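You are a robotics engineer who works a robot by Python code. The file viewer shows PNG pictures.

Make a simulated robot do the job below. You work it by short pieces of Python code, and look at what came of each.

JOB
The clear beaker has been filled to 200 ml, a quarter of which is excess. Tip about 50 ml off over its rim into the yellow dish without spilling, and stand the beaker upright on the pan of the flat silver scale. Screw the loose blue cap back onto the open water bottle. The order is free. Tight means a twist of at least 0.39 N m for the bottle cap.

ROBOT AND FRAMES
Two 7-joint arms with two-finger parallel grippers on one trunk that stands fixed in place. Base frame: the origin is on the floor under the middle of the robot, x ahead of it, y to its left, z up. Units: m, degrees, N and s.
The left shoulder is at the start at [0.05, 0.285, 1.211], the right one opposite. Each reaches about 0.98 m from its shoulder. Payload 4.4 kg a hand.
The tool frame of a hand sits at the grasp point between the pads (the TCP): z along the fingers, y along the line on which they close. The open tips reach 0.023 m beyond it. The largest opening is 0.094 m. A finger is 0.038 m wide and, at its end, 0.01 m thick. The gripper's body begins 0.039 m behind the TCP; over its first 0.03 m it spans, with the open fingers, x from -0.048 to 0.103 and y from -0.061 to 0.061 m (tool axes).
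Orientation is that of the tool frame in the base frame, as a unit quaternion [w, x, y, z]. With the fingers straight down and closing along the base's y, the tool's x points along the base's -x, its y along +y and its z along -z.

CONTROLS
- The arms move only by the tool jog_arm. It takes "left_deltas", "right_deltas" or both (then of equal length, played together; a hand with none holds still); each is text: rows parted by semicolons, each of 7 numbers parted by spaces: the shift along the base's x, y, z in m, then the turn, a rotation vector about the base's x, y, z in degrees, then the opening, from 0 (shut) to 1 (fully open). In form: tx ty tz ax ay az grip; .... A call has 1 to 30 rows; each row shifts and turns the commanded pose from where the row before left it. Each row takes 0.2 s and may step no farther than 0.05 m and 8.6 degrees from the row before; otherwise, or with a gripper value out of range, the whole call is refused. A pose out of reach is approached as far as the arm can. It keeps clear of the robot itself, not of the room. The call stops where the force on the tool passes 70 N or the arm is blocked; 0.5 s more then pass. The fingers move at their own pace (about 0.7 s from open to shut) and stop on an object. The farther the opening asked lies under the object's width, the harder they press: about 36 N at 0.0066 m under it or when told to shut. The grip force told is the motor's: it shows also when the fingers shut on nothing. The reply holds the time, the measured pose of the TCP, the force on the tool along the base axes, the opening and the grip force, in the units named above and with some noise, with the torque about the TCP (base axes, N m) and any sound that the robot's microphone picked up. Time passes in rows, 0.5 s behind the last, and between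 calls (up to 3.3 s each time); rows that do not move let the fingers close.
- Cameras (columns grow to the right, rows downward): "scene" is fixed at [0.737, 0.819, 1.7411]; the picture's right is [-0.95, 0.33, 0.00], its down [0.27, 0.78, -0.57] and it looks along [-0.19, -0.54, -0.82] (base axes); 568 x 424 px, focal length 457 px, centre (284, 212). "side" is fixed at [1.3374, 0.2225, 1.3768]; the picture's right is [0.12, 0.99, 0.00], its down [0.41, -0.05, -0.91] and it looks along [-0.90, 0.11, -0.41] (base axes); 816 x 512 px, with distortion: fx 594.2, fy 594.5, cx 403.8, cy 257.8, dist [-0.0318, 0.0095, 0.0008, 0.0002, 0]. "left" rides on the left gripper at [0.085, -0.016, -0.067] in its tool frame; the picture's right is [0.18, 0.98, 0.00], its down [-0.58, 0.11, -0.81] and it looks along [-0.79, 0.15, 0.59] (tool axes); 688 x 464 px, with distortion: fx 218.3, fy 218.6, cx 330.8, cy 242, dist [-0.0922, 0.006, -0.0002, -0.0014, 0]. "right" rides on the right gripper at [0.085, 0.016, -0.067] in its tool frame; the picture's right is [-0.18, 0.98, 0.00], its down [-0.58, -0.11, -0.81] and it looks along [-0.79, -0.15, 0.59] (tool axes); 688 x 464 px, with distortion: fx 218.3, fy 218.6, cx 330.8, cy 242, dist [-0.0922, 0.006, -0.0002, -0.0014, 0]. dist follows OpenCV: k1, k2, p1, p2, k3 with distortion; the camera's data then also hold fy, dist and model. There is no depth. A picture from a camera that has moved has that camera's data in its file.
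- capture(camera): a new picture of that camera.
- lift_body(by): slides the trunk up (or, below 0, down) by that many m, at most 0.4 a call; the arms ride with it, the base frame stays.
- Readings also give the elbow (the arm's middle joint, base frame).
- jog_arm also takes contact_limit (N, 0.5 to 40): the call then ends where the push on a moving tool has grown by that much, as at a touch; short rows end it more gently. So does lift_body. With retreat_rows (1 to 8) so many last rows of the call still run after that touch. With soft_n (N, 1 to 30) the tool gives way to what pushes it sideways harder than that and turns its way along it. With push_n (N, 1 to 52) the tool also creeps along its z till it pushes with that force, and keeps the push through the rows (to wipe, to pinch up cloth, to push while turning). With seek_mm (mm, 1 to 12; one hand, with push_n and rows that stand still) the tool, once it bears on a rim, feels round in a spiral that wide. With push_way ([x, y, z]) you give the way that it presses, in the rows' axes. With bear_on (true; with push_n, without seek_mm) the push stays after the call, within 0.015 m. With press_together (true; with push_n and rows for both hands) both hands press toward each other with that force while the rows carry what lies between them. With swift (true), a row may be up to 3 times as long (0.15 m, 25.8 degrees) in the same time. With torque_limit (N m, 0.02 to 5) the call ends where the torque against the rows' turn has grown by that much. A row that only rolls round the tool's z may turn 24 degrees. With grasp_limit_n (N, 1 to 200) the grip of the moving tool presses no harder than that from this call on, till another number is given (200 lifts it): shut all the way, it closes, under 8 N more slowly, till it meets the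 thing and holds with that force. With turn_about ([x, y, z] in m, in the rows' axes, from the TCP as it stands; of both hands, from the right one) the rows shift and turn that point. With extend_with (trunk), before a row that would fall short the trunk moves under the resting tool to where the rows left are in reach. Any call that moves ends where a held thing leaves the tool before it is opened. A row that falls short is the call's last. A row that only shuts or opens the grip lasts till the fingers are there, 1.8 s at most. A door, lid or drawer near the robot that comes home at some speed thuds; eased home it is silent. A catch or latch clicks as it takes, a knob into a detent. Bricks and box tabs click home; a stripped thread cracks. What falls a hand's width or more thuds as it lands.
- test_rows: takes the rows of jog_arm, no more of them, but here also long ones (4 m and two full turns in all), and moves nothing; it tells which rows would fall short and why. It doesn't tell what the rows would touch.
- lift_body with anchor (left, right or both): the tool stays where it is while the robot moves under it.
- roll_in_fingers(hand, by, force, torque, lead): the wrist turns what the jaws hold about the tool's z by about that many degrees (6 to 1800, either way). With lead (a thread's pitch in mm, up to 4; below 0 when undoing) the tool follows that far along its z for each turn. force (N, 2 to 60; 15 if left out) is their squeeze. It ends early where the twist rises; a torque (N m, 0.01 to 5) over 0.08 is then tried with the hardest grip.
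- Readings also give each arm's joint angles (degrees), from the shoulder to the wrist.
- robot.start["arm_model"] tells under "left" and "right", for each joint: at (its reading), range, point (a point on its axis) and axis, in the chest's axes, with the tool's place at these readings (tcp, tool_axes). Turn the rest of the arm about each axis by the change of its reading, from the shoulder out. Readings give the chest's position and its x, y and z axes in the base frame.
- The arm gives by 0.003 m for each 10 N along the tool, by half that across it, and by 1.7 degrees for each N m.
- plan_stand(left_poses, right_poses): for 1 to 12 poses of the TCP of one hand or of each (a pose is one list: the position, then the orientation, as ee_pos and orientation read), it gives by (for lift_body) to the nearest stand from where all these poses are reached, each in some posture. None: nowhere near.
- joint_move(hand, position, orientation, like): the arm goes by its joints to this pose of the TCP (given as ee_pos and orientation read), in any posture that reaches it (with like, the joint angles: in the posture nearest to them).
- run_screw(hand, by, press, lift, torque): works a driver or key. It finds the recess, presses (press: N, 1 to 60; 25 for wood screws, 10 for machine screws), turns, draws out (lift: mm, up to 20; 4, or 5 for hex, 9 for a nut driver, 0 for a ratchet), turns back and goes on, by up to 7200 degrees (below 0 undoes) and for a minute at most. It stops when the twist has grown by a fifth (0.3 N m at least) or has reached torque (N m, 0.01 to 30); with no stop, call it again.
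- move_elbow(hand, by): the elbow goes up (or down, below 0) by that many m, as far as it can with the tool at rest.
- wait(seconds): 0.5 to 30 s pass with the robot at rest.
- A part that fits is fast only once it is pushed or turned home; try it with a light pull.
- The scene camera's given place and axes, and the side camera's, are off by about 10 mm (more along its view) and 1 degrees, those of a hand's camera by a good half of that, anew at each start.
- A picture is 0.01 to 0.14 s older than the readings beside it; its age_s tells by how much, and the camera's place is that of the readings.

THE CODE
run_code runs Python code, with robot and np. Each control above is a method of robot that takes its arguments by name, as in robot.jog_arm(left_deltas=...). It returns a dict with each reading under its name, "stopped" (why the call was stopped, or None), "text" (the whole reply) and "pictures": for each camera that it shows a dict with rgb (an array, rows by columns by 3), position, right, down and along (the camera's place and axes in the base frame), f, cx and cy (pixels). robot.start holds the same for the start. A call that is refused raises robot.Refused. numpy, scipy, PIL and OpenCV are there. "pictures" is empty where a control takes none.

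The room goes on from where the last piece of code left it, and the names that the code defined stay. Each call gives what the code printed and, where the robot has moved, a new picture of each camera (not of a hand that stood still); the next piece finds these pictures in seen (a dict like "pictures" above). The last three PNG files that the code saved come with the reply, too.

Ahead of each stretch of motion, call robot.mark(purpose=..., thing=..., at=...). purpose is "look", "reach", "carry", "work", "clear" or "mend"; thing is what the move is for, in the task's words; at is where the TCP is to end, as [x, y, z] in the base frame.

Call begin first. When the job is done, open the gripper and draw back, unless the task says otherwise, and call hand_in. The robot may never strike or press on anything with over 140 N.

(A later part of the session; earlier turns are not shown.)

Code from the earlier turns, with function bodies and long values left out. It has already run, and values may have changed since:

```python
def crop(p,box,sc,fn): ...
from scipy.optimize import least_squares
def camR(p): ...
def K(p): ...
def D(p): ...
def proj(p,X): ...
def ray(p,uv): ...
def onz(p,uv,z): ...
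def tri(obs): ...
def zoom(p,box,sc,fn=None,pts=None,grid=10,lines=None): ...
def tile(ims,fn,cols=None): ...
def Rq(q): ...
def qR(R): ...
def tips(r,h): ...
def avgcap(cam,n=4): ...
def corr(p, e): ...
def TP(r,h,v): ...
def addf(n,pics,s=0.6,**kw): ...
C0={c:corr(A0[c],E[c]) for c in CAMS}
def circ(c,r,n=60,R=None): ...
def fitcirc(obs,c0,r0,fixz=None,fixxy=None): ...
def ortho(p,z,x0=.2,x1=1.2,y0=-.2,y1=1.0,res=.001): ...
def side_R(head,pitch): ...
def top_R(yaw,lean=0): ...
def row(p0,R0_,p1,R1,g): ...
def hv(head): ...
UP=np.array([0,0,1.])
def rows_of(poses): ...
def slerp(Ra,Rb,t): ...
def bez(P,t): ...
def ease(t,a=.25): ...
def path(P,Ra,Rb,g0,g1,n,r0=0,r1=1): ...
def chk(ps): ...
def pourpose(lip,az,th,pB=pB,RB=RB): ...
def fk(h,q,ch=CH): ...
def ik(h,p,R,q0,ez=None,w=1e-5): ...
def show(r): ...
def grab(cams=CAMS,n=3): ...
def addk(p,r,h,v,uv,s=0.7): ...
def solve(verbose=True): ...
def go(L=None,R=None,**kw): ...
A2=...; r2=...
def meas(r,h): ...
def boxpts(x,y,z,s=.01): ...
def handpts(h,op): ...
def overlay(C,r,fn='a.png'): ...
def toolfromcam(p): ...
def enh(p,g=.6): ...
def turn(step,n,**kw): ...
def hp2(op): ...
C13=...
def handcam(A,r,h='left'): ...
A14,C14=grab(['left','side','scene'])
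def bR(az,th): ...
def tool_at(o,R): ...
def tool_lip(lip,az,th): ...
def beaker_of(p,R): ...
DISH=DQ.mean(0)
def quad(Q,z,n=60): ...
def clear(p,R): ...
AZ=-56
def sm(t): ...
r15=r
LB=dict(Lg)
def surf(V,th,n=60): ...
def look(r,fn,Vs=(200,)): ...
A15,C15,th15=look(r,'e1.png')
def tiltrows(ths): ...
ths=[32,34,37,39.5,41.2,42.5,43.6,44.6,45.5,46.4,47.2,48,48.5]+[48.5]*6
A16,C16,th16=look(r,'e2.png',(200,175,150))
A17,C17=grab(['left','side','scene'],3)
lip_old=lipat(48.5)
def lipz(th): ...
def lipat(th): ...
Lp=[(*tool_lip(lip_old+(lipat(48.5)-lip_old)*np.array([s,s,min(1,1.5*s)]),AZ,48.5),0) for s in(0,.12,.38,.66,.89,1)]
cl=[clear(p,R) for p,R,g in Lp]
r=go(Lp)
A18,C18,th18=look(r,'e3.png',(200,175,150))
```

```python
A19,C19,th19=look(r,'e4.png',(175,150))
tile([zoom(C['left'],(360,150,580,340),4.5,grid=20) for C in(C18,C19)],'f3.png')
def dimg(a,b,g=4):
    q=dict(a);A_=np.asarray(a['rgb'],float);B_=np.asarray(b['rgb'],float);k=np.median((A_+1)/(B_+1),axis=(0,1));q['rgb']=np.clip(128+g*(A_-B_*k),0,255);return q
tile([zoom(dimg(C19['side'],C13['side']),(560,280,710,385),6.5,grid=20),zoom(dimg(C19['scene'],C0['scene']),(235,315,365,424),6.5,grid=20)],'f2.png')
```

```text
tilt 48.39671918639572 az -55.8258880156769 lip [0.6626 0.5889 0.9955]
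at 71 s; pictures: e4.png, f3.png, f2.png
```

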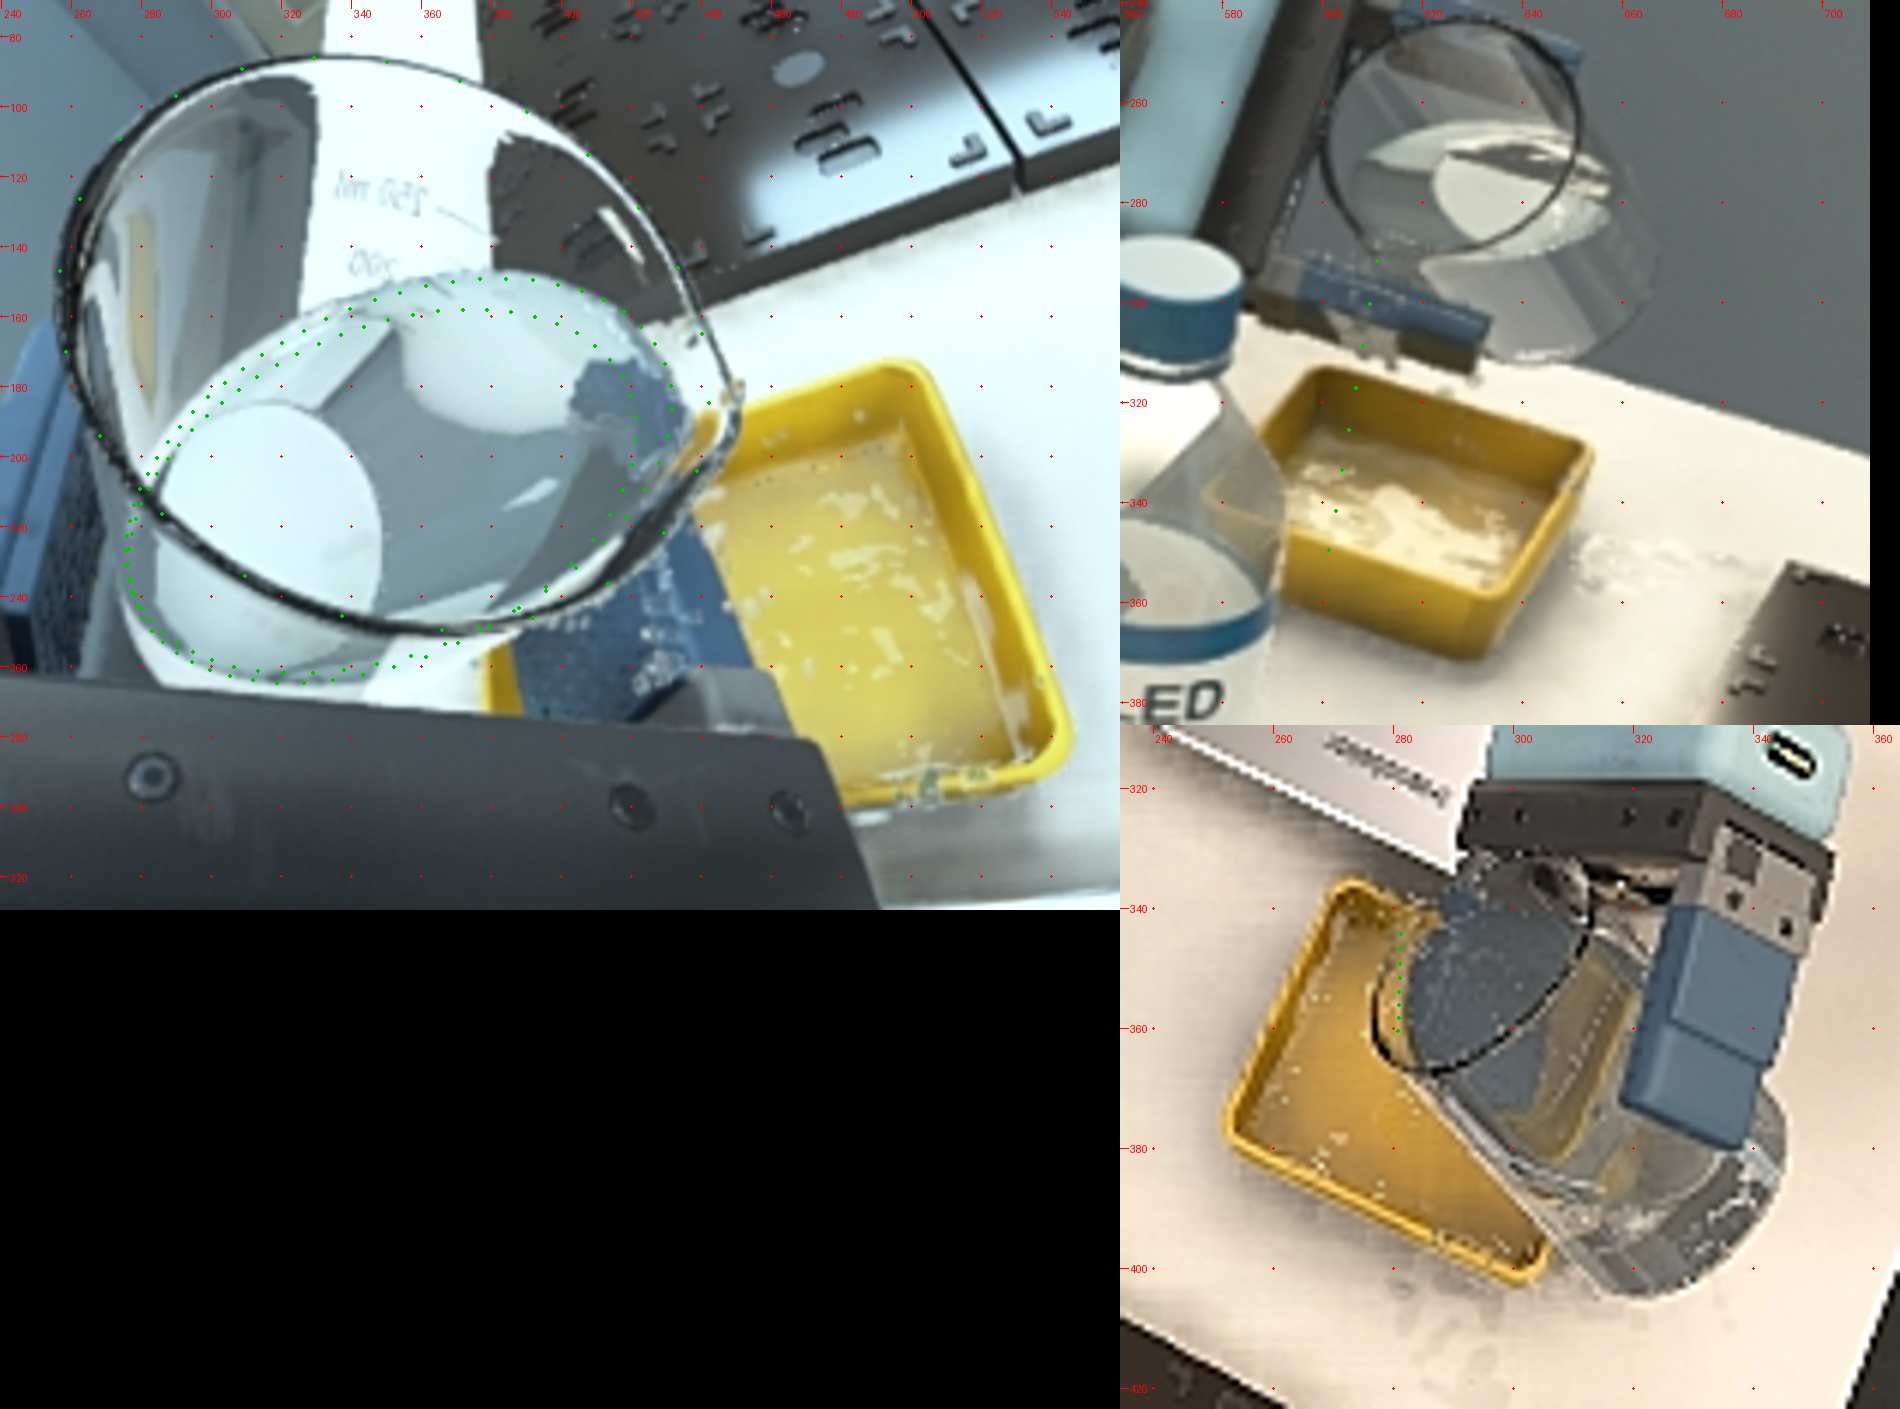

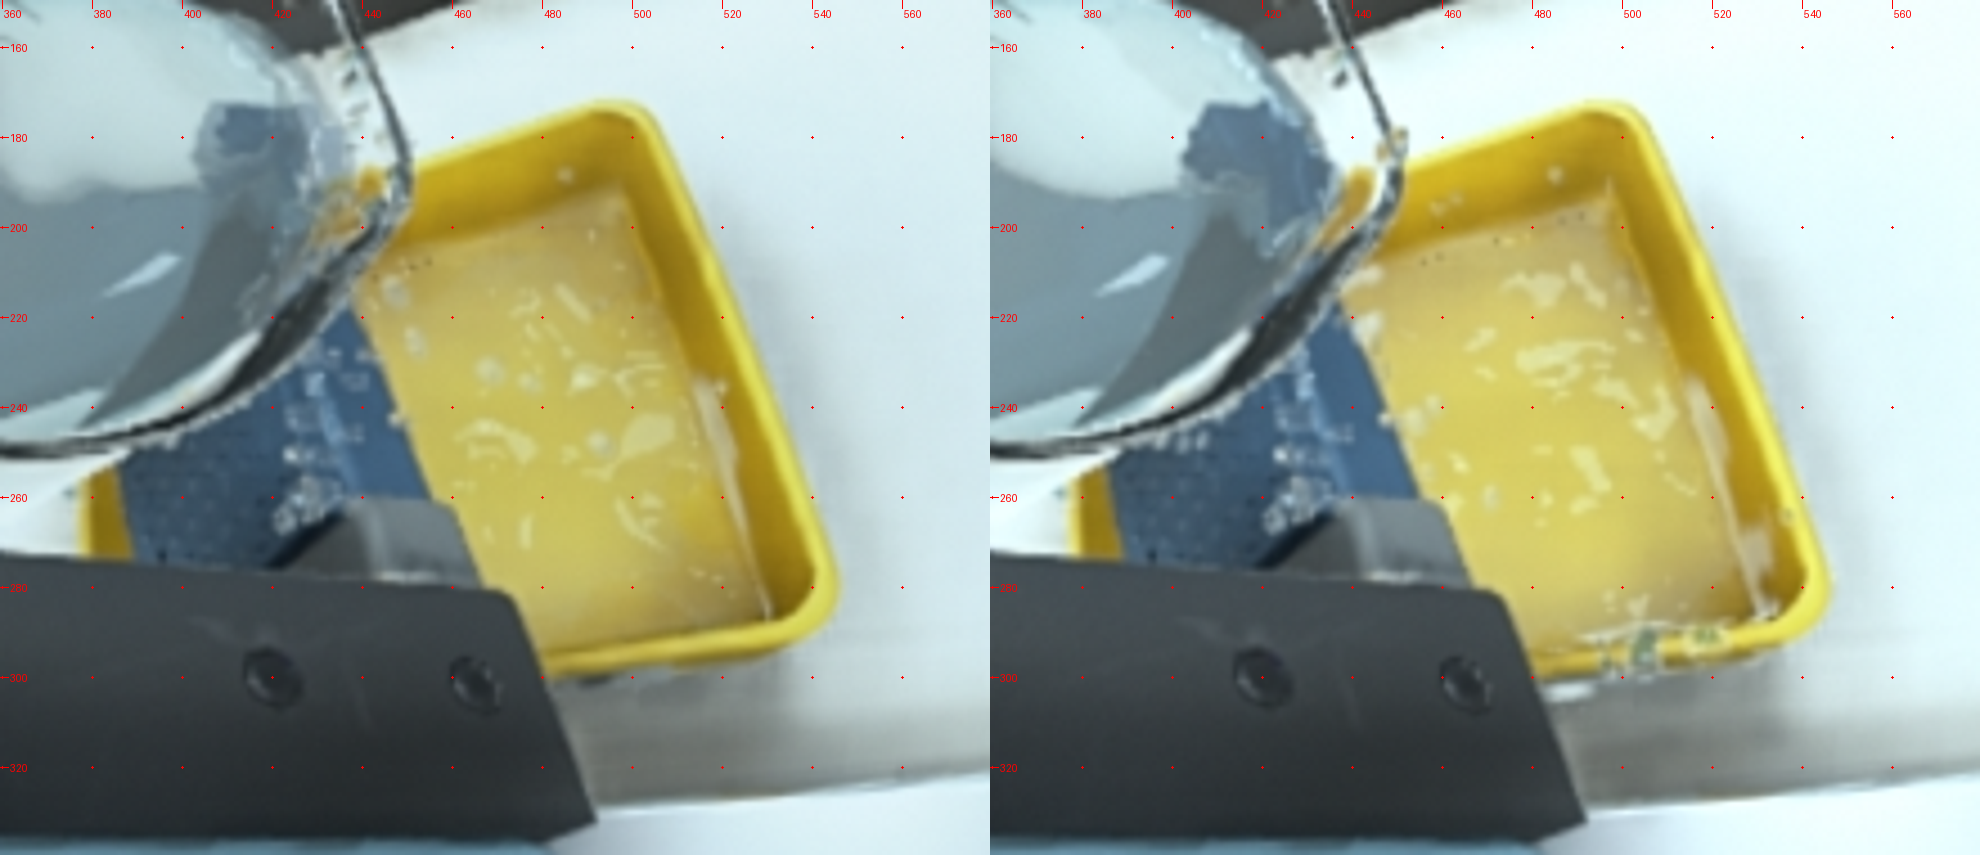

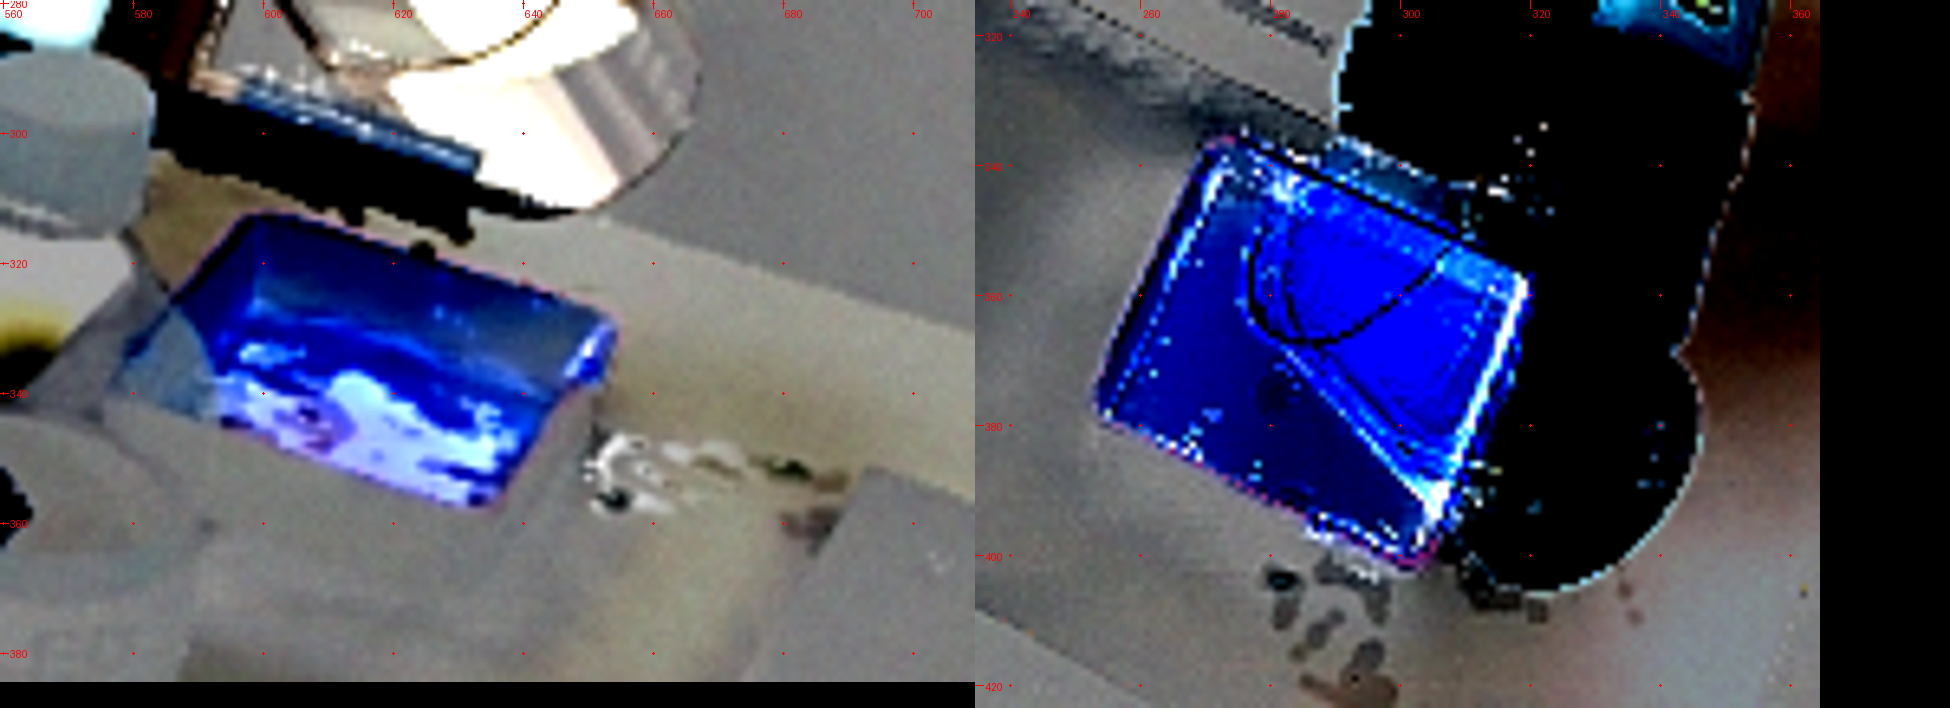

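```python
def Veq(th,V48=176,re=.0355): return V48-3380*re*(np.tan(np.radians(th))-np.tan(np.radians(48.4)))
def sim(ths,V,k,V48=176,re=.0355,T=None):
    tt=np.arange(len(ths))*.2;out=[]
    for t in np.arange(0,T or tt[-1]+.6,.02):
        th=np.interp(t-.25,tt,ths);ex=max(0,V-Veq(th,V48,re));Q=k*(np.cos(np.radians(th))/.664)**2*ex*ex;V-=Q*.02;out.append((t,V,Q))
    return np.array(out)
f=least_squares(lambda x:np.interp([4.2,12.2,16.2],*sim(np.array(ths)-.1,200,x[0],x[1],T=17)[:,:2].T)-[186,179,178],[.02,176]);k_,V48=f.x;print(f.x,f.fun,'peak before',sim(ths,200,k_,V48)[:,2].max())
ramp=[50.3,51.6,52.3,52.8,53.3,53.7,54.1,54.5,54.8,55.1,55.3]
for nh in range(0,10):
    th2=[48.5]*7+ramp+[55.3]*nh+[51.5,46.5,44]
    o_=sim(np.array(th2)-.1,177.5,k_,V48)
    if o_[-1,1]<152.5: break
print(nh,o_[-1,1],o_[:,2].max(),[round(sim(np.array(th2)-.1,177.5,k_*a,V48,b)[-1,1]) for a,b in((.6,.0328),(1.6,.0385))])
AZ2=-29;lip0=lipat(48.5);lxy=(DISH+.0165*hv(-43)-.008*hv(47))[:2]
def lipz2(th): return np.interp(th,[0,15,30,40,44,48.5,52,55.5,60],[1.052,1.038,1.019,1.005,.999,.992,.987,.982,.978])
ss=[0,.08,.27,.5,.73,.92,1]
Lp=[(*tool_lip(lip0+(np.r_[lxy,lipz2(48.5)]-lip0)*s,AZ+(AZ2-AZ)*s,48.5),0) for s in ss]+[(*tool_lip(np.r_[lxy,lipz2(t)],AZ2,t),0) for t in th2[7:]]
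cl=[clear(p,R) for p,R,g in Lp];mins={k:min(c[k] for c in cl) for k in cl[0]};t=robot.test_rows(left_deltas=rows_of(Lp))['text'];print(len(Lp),mins,chk(Lp),t)
assert min(mins.values())>=.007 and t.startswith('every') and len(Lp)<=31
robot.mark(purpose='work',thing='clear beaker',at=Lp[-1][0].tolist())
r=go(Lp);r20=r
A20,C20,th20=look(r,'e5.png',(175,150,125))
```

```text
[  0.0269 175.7075] [ 0.0156 -0.0978  0.0836] peak before 9.260215822947645
6 152.13962401773597 10.193319217706334 [159, 146]
27 {'scale': 0.016, 'dish': 0.009, 'bottle': 0.07, 'knob': 0.288, 'table': 0.032} (np.float64(0.00547978709869086), np.float64(6.210000000000014)) every row is in reach
t: 80.2
left_ee_pos: [0.6104, 0.6111, 0.9933]
left_orientation: [-0.584, 0.715, 0.242, 0.3]
left_contact_force: [-0.1, 0.5, -2.1]
left_wrist_torque: [-0.05, 0.01, 0.03]
left_opening: 0.0714
left_finger_force: 20.6
left_joint angles: [88.1, 59.4, -114.5, 92.9, 16.9, -109.0, -102.9]
left_elbow: [0.2768, 0.6362, 1.1917]
right_ee_pos: [0.5624, -0.0302, 1.1896]
right_orientation: [-0.001, 0.783, 0.622, 0.003]
right_contact_force: [-0.1, 0.1, -0.7]
right_wrist_torque: [-0.01, -0.01, 0.05]
right_opening: 0.094
right_finger_force: 0.1
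right_joint angles: [101.0, 19.8, -84.3, 94.1, -78.9, 98.1, -1.4]
right_elbow: [0.4445, -0.4078, 1.2884]
left joints allow a turn about the tool's z of: [80.0, -340.0]
trunk travel left (down, up): [-0.291, 0.273]
chest position: [0.0007, -0.0006, 1.2092]
chest axes: [[1.0, 0.0, -0.0003], [0.0, 1.0, -0.0002], [0.0003, 0.0002, 1.0]]
tilt 44.31763225866048 az -28.73336930542152 lip [0.6637 0.5945 0.9974]
at 81 s; pictures: scene, left, side, e5.png
```

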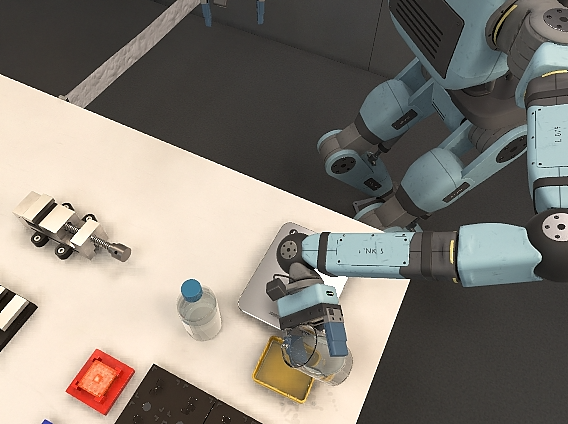

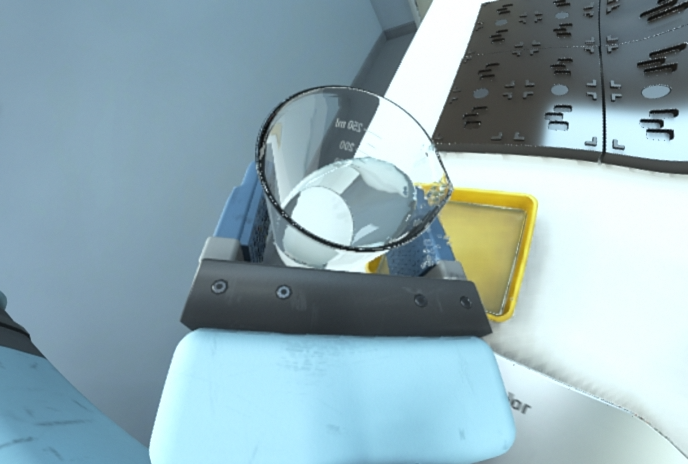

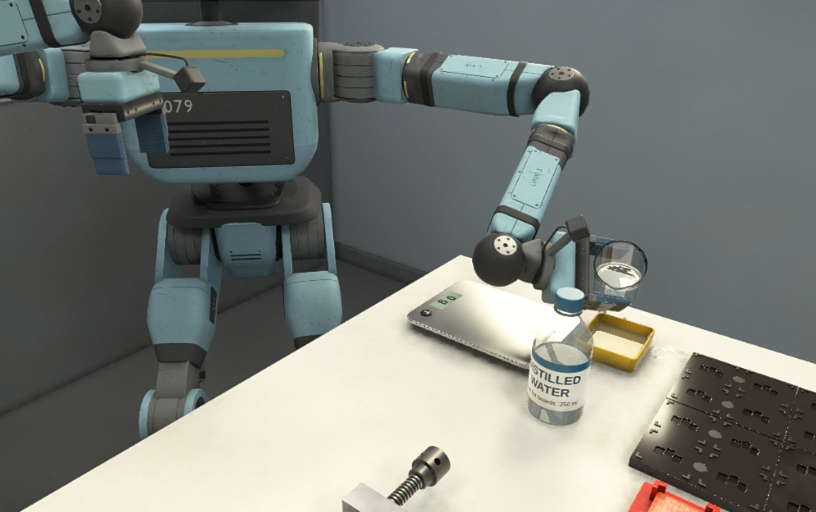

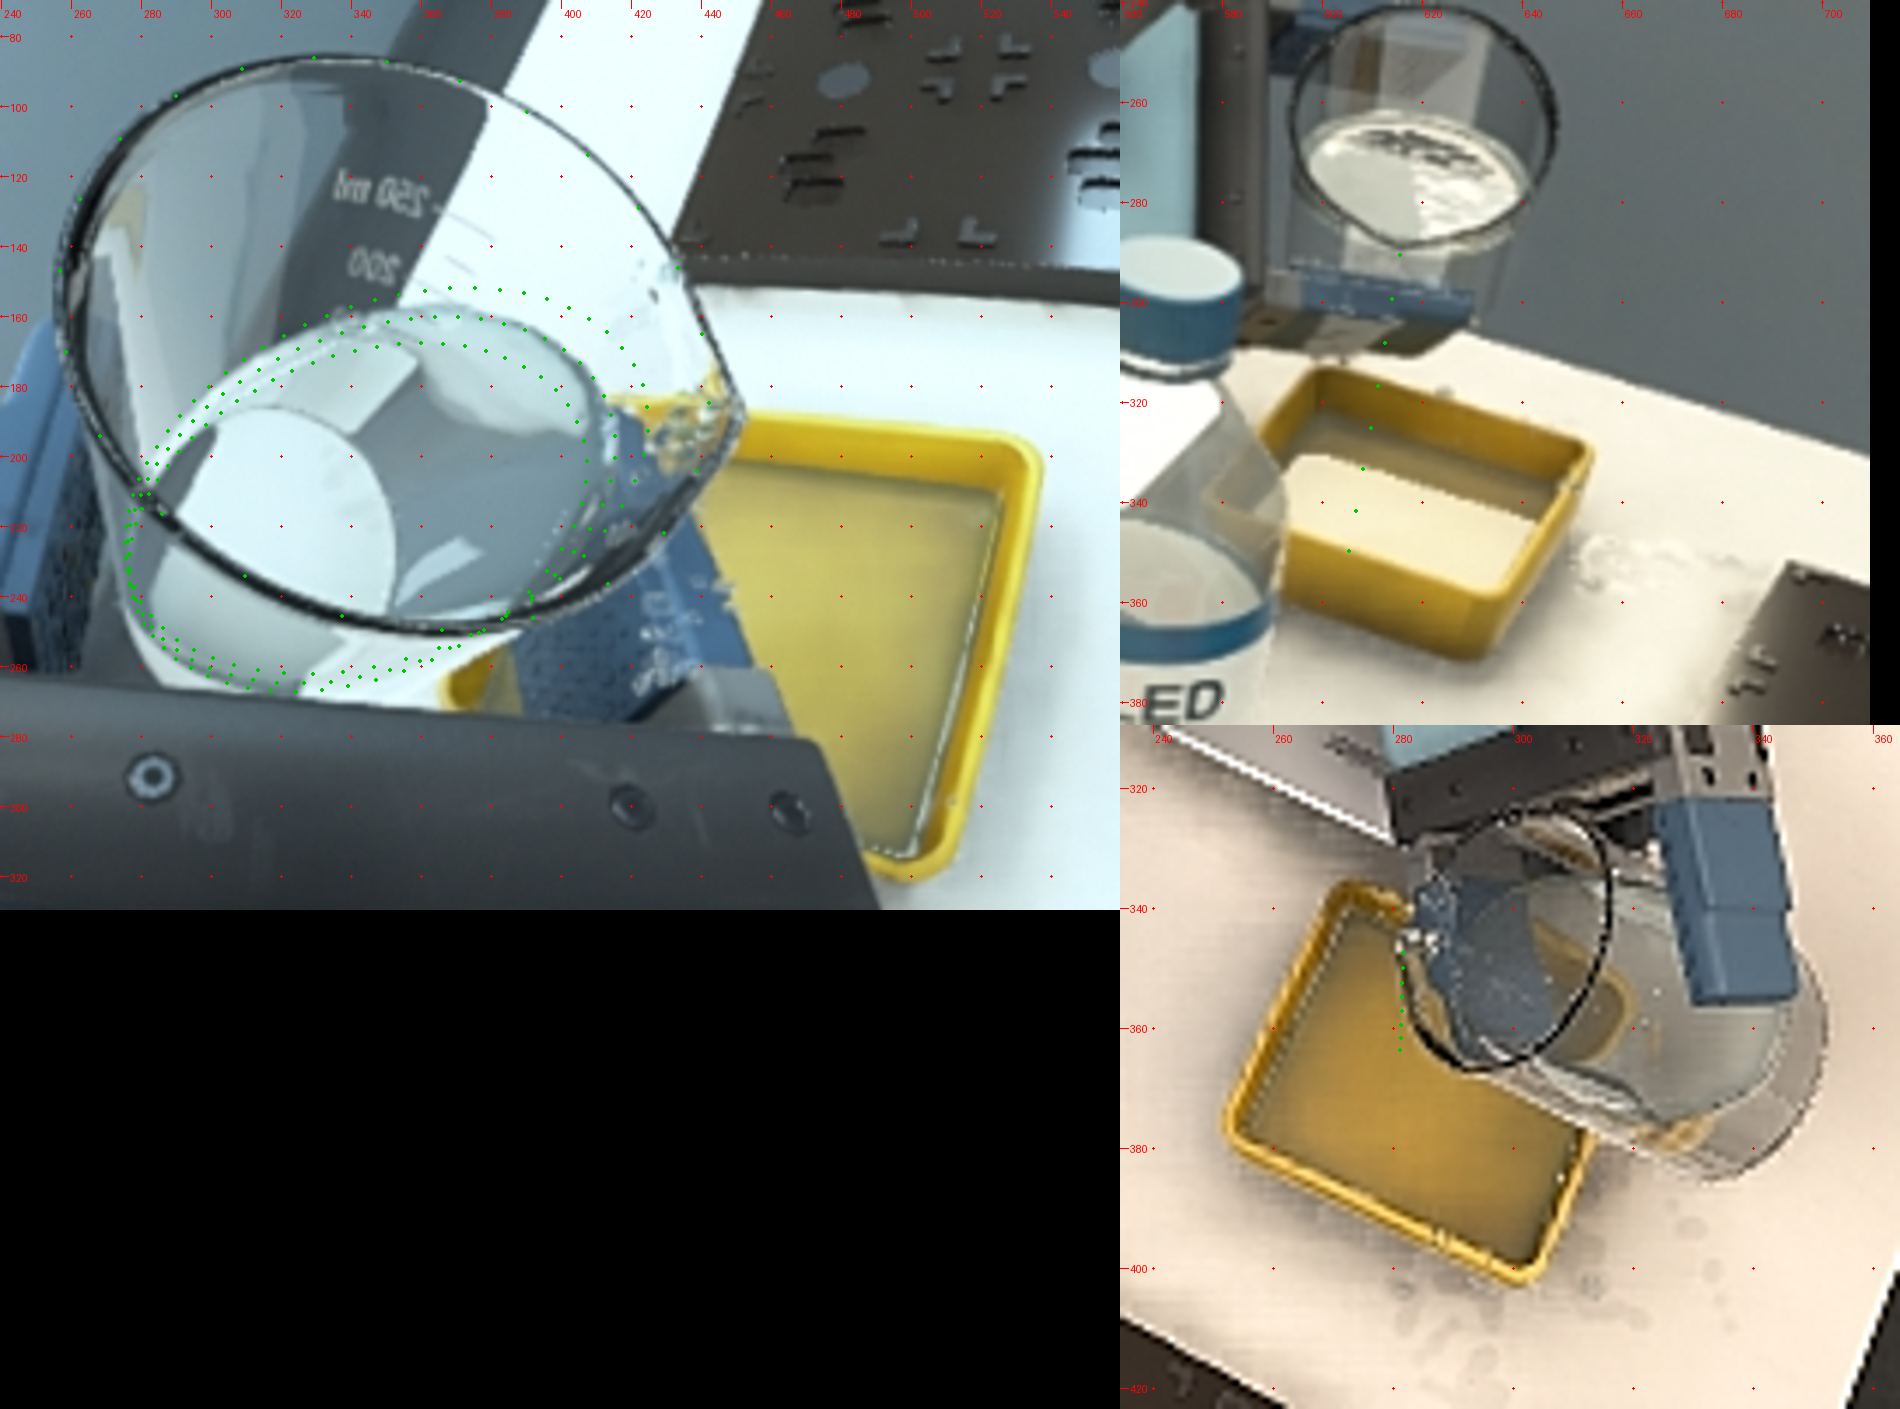

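```python
A21,C21=grab(['left','side','scene'],3)
def lv(A,th,Vs):
    q=dict(LB);q['rgb']=A['left']['rgb'];return zoom(q,(300,130,430,215),7.5,pts=proj(q,np.vstack([surf(V,th) for V in Vs])),grid=10)
tile([lv(A14,0,(200,)),lv(A15,th15,(200,)),lv(A19,th19,(175,)),lv(A21,th20,(150,))],'g1.png',2)
tile([zoom(C0['side'],(570,305,660,375),10),zoom(C21['side'],(570,305,660,375),10),zoom(handcam(A21,r),(430,175,550,330),4.5),zoom(dimg(C21['scene'],C0['scene']),(235,315,365,424),6.4,grid=20)],'g2.png',2)
```

```text
at 85 s; pictures: g1.png, g2.png
```

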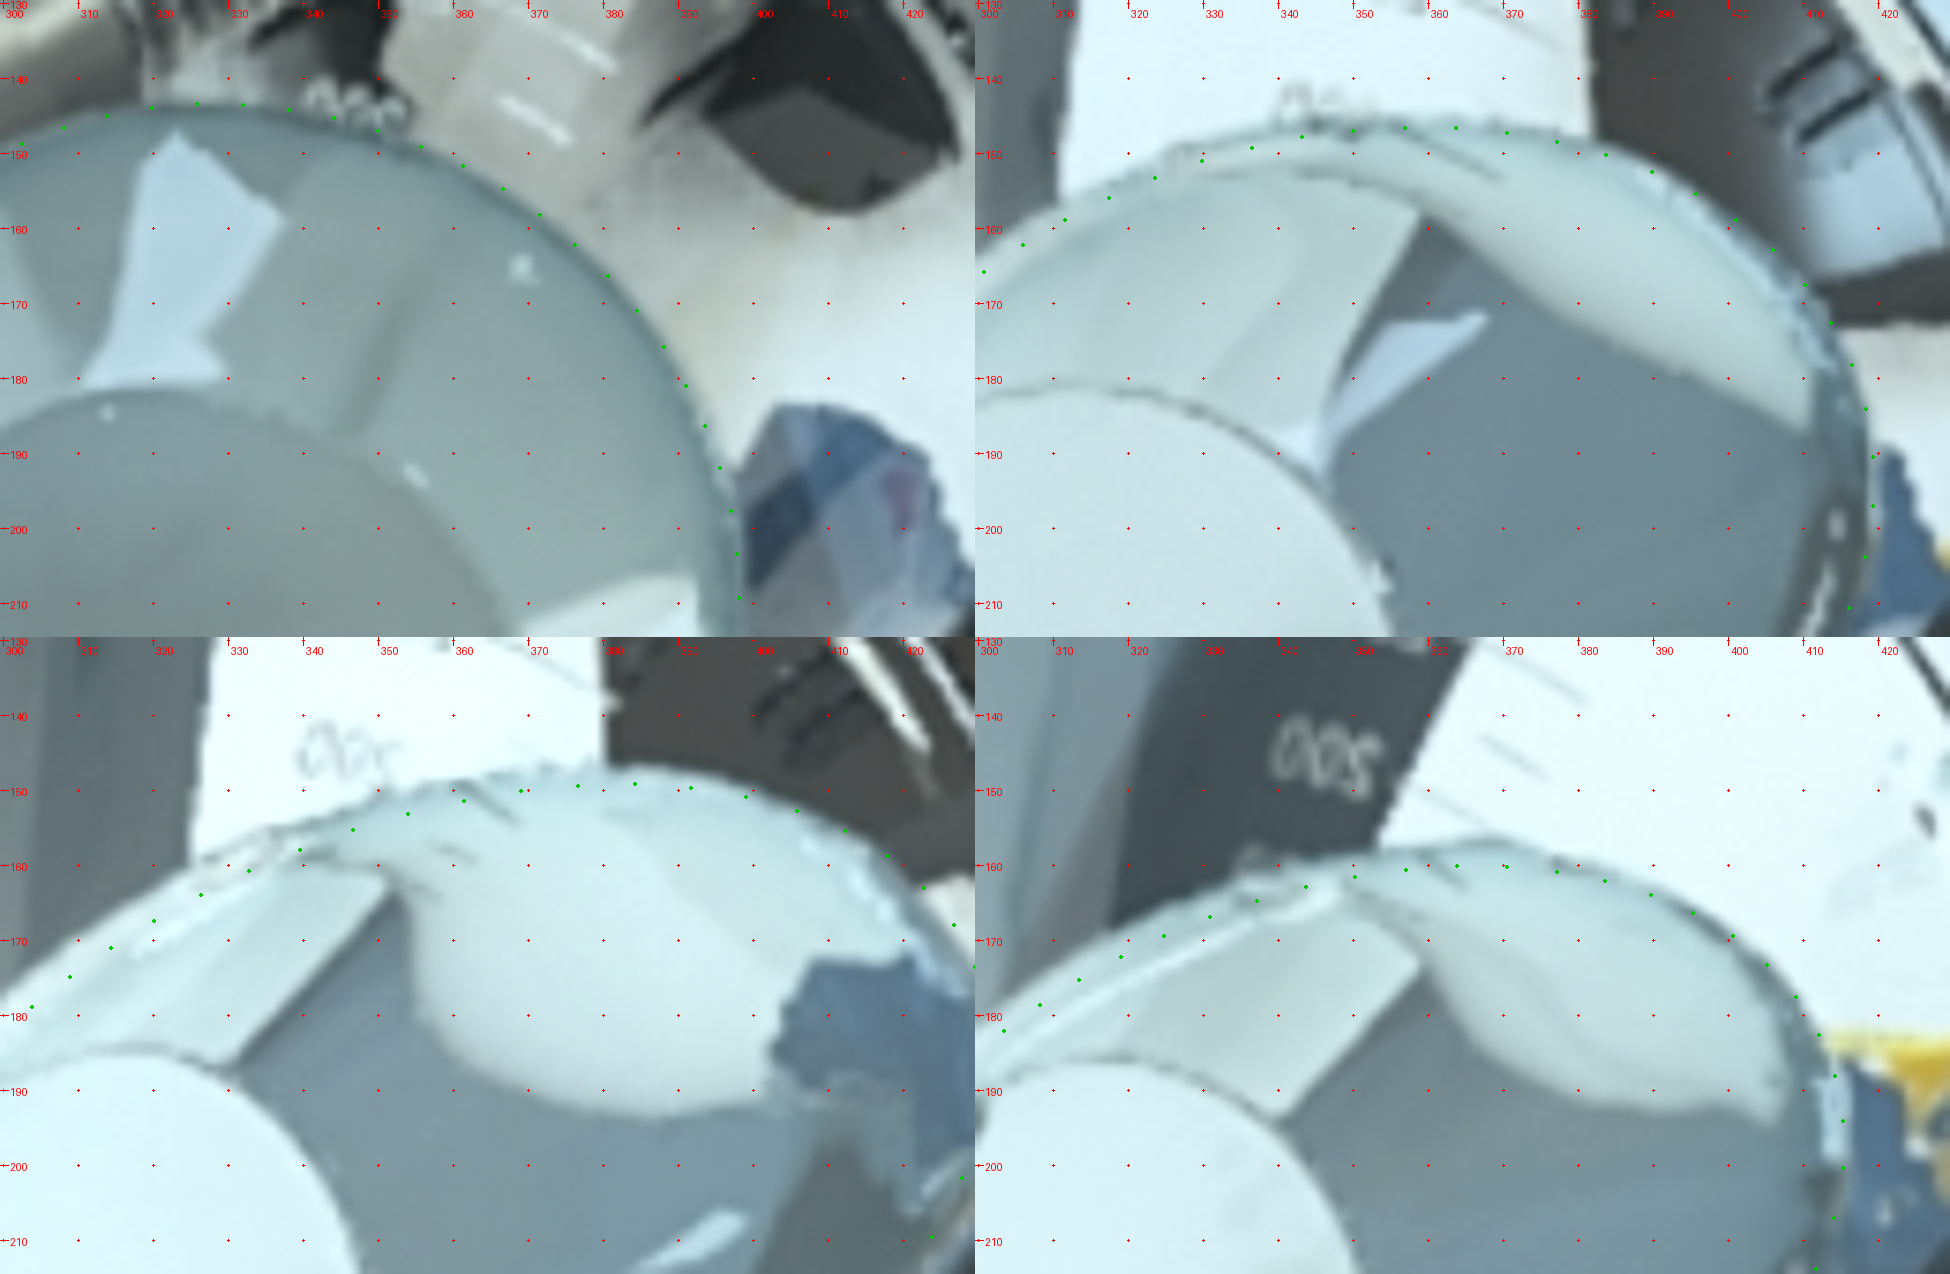

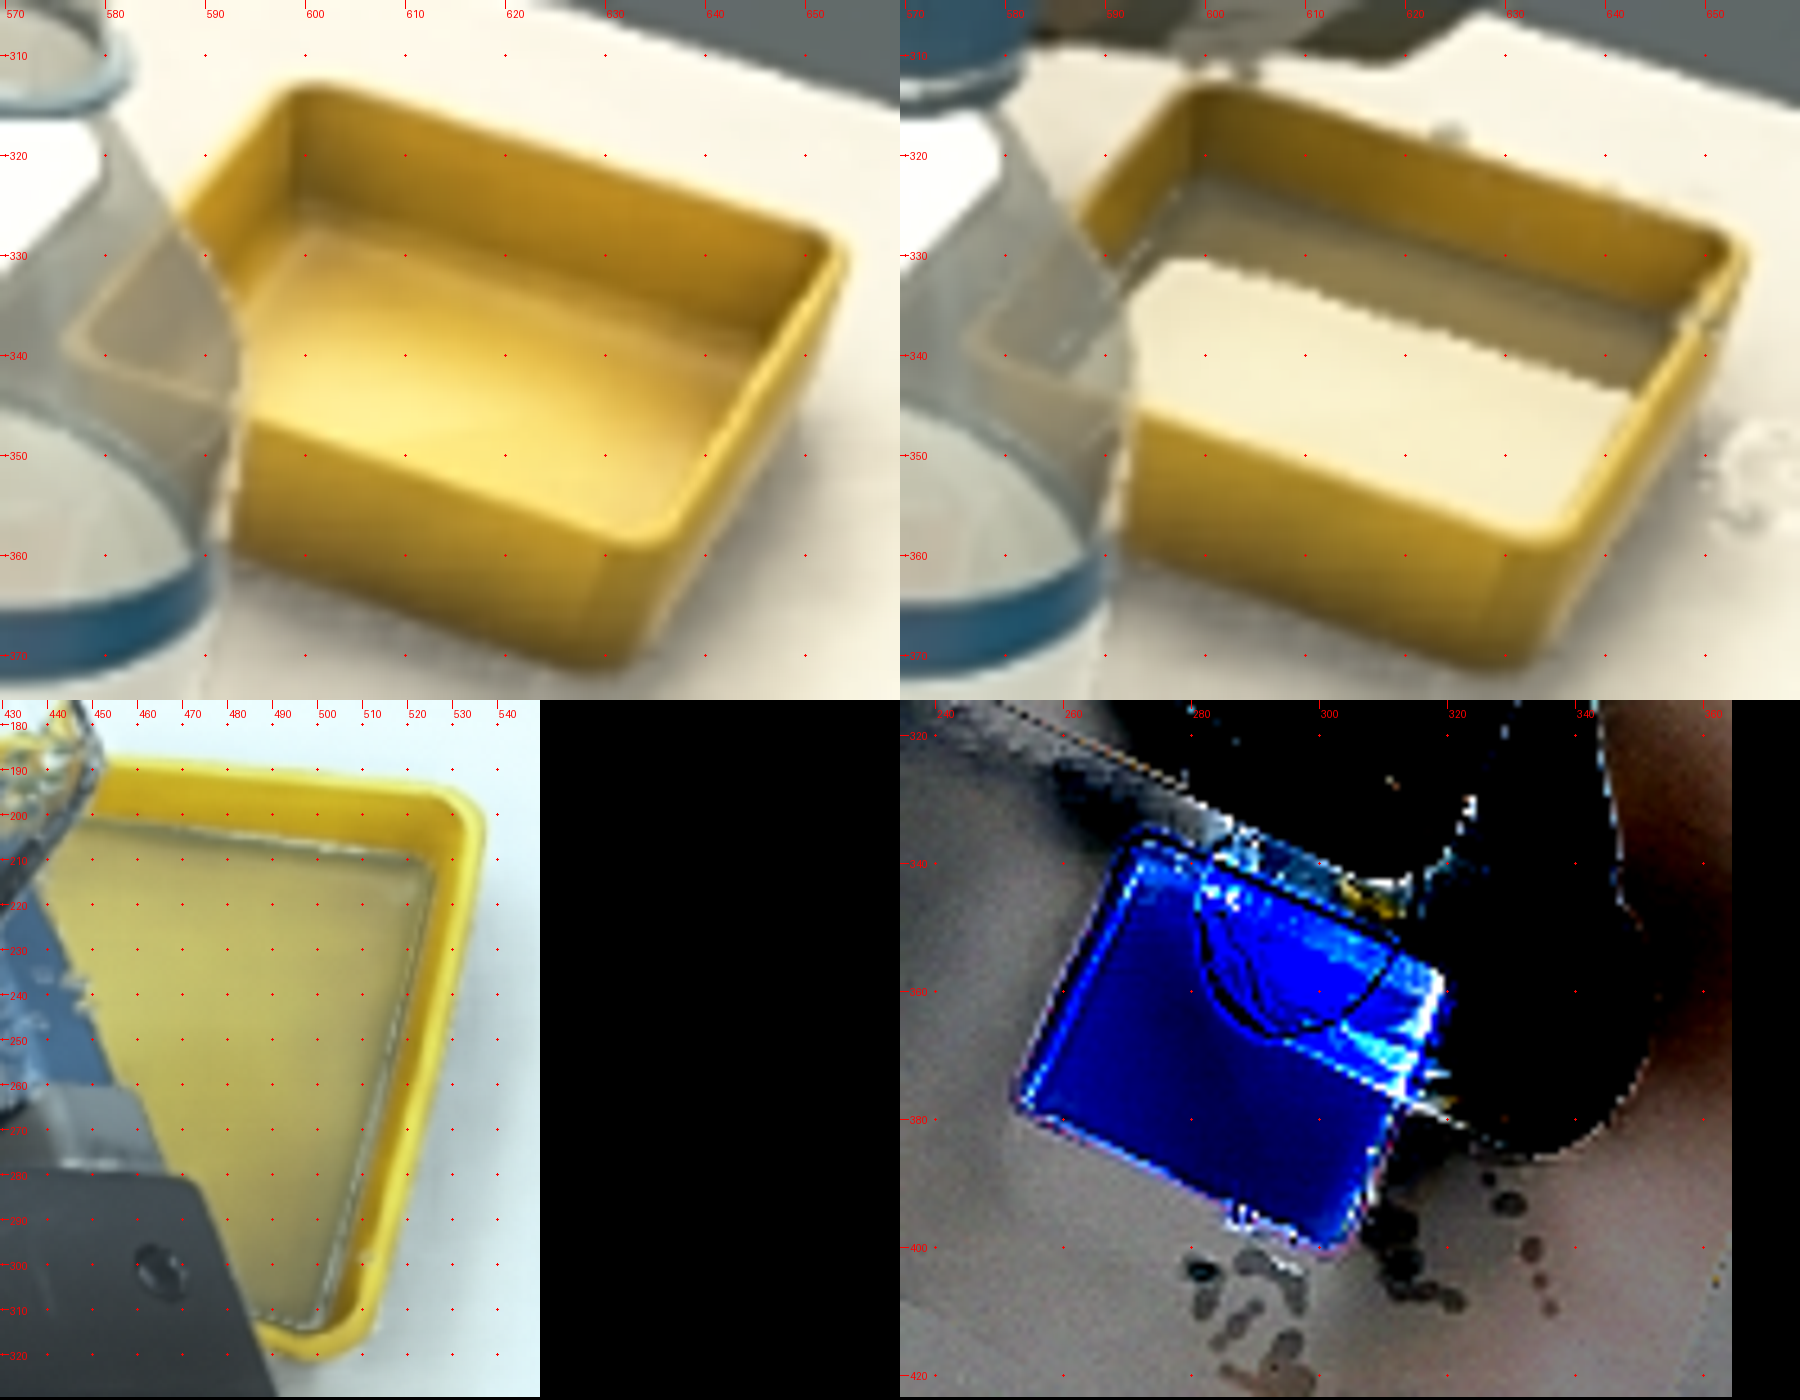

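```python
sd=C21['side'];Lh=handcam(A21,r)
def onwall(p,uv,P,Q):
    n=np.cross(Q-P,UP);d=ray(p,uv);return p['position']+d*((P-p['position'])@n)/(d@n)
def col(p,u,v0,v1): return np.asarray(p['rgb'])[v0:v1,u]
for u in(612,632):
    print(u);print(np.c_[np.arange(312,345),col(C0['side'],u,312,345),col(sd,u,312,345)].astype(int))
# dish inner size from the close hand picture
L2=handcam(A2,r2)
zoom(L2,(0,190,160,345),6,'g3.png')
def sidesurf(A,C,r,Vs,box):
    o_,R=beaker_of(*meas(r,'left'));th=np.degrees(np.arccos(R.apply(UP)[2]))
    return zoom(enh(C['side'],.8),box,11,pts=proj(C['side'],o_+R.apply(np.vstack([surf(V,th,40) for V in Vs]+[circ([0,0,.0935],.0353,30)]))))
tile([sidesurf(A15,C15,r15,(200,),(610,232,690,320)),sidesurf(A21,C21,r,(150,),(580,232,660,320))],'g4.png')
```

```text
612
[[312 254 248 233 249 244 224]
 [313 255 249 230 249 243 220]
 [314 255 251 219 254 243 214]
 [315 255 236 179 227 209 165]
 [316 206 172  89 146 120  61]
 [317 181 138  39 121  92  23]
 [318 181 135  33 122  92  19]
 [319 180 134  33 121  91  19]
 [320 173 129  31 118  89  19]
 [321 168 125  30 116  87  19]
 [322 161 121  28 111  84  18]
 [323 157 118  28 107  82  21]
 [324 154 115  28 103  81  28]
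 [325 150 113  27  99  82  41]
 [326 146 109  25  92  80  48]
 [327 148 111  27 102  92  61]
 [328 157 120  35 114 101  68]
 [329 166 128  40 127 112  74]
 [330 182 142  50 137 121  78]
 [331 198 157  62 139 122  76]
 [332 208 166  69 143 125  77]
 [333 208 167  67 141 124  78]
 [334 209 168  65 166 151 108]
 [335 214 173  65 245 232 192]
 [336 220 180  68 247 236 197]
 [337 225 186  72 244 234 196]
 [338 231 194  80 245 236 197]
 [339 238 203  89 247 238 200]
 [340 243 210  98 247 238 201]
 [341 247 218 110 248 240 203]
 [342 249 223 119 248 241 205]
 [343 252 230 129 249 241 205]
 [344 254 234 138 250 242 206]]
632
[[312 253 249 233 249 245 228]
 [313 252 248 232 249 245 227]
 [314 252 247 232 249 245 227]
 [315 251 247 231 250 245 228]
 [316 253 247 232 249 245 227]
 [317 254 249 233 251 247 229]
 [318 254 249 233 251 247 229]
 [319 254 248 230 252 246 227]
 [320 255 250 221 255 248 221]
 [321 255 240 189 251 233 189]
 [322 210 177  98 176 148  83]
 [323 184 141  43 150 114  33]
 [324 189 141  35 154 116  28]
 [325 187 137  32 152 113  25]
 [326 184 136  32 152 114  30]
 [327 178 131  29 148 111  31]
 [328 174 128  29 145 109  31]
 [329 170 125  28 141 106  31]
 [330 164 121  26 136 104  35]
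 [331 161 117  26 125  99  41]
 [332 156 114  24 110  92  46]
 [333 154 113  24 115 101  61]
 [334 161 119  31 120 105  66]
 [335 175 133  44 129 113  73]
 [336 178 137  46 138 120  77]
 [337 193 152  60 143 125  79]
 [338 207 167  73 144 125  77]
 [339 209 168  73 143 124  76]
 [340 207 165  67 155 137  91]
 [341 207 165  64 213 197 154]
 [342 213 170  66 245 232 191]
 [343 216 173  67 245 233 194]
 [344 220 180  72 244 233 194]]
at 85 s; pictures: g3.png, g4.png
```

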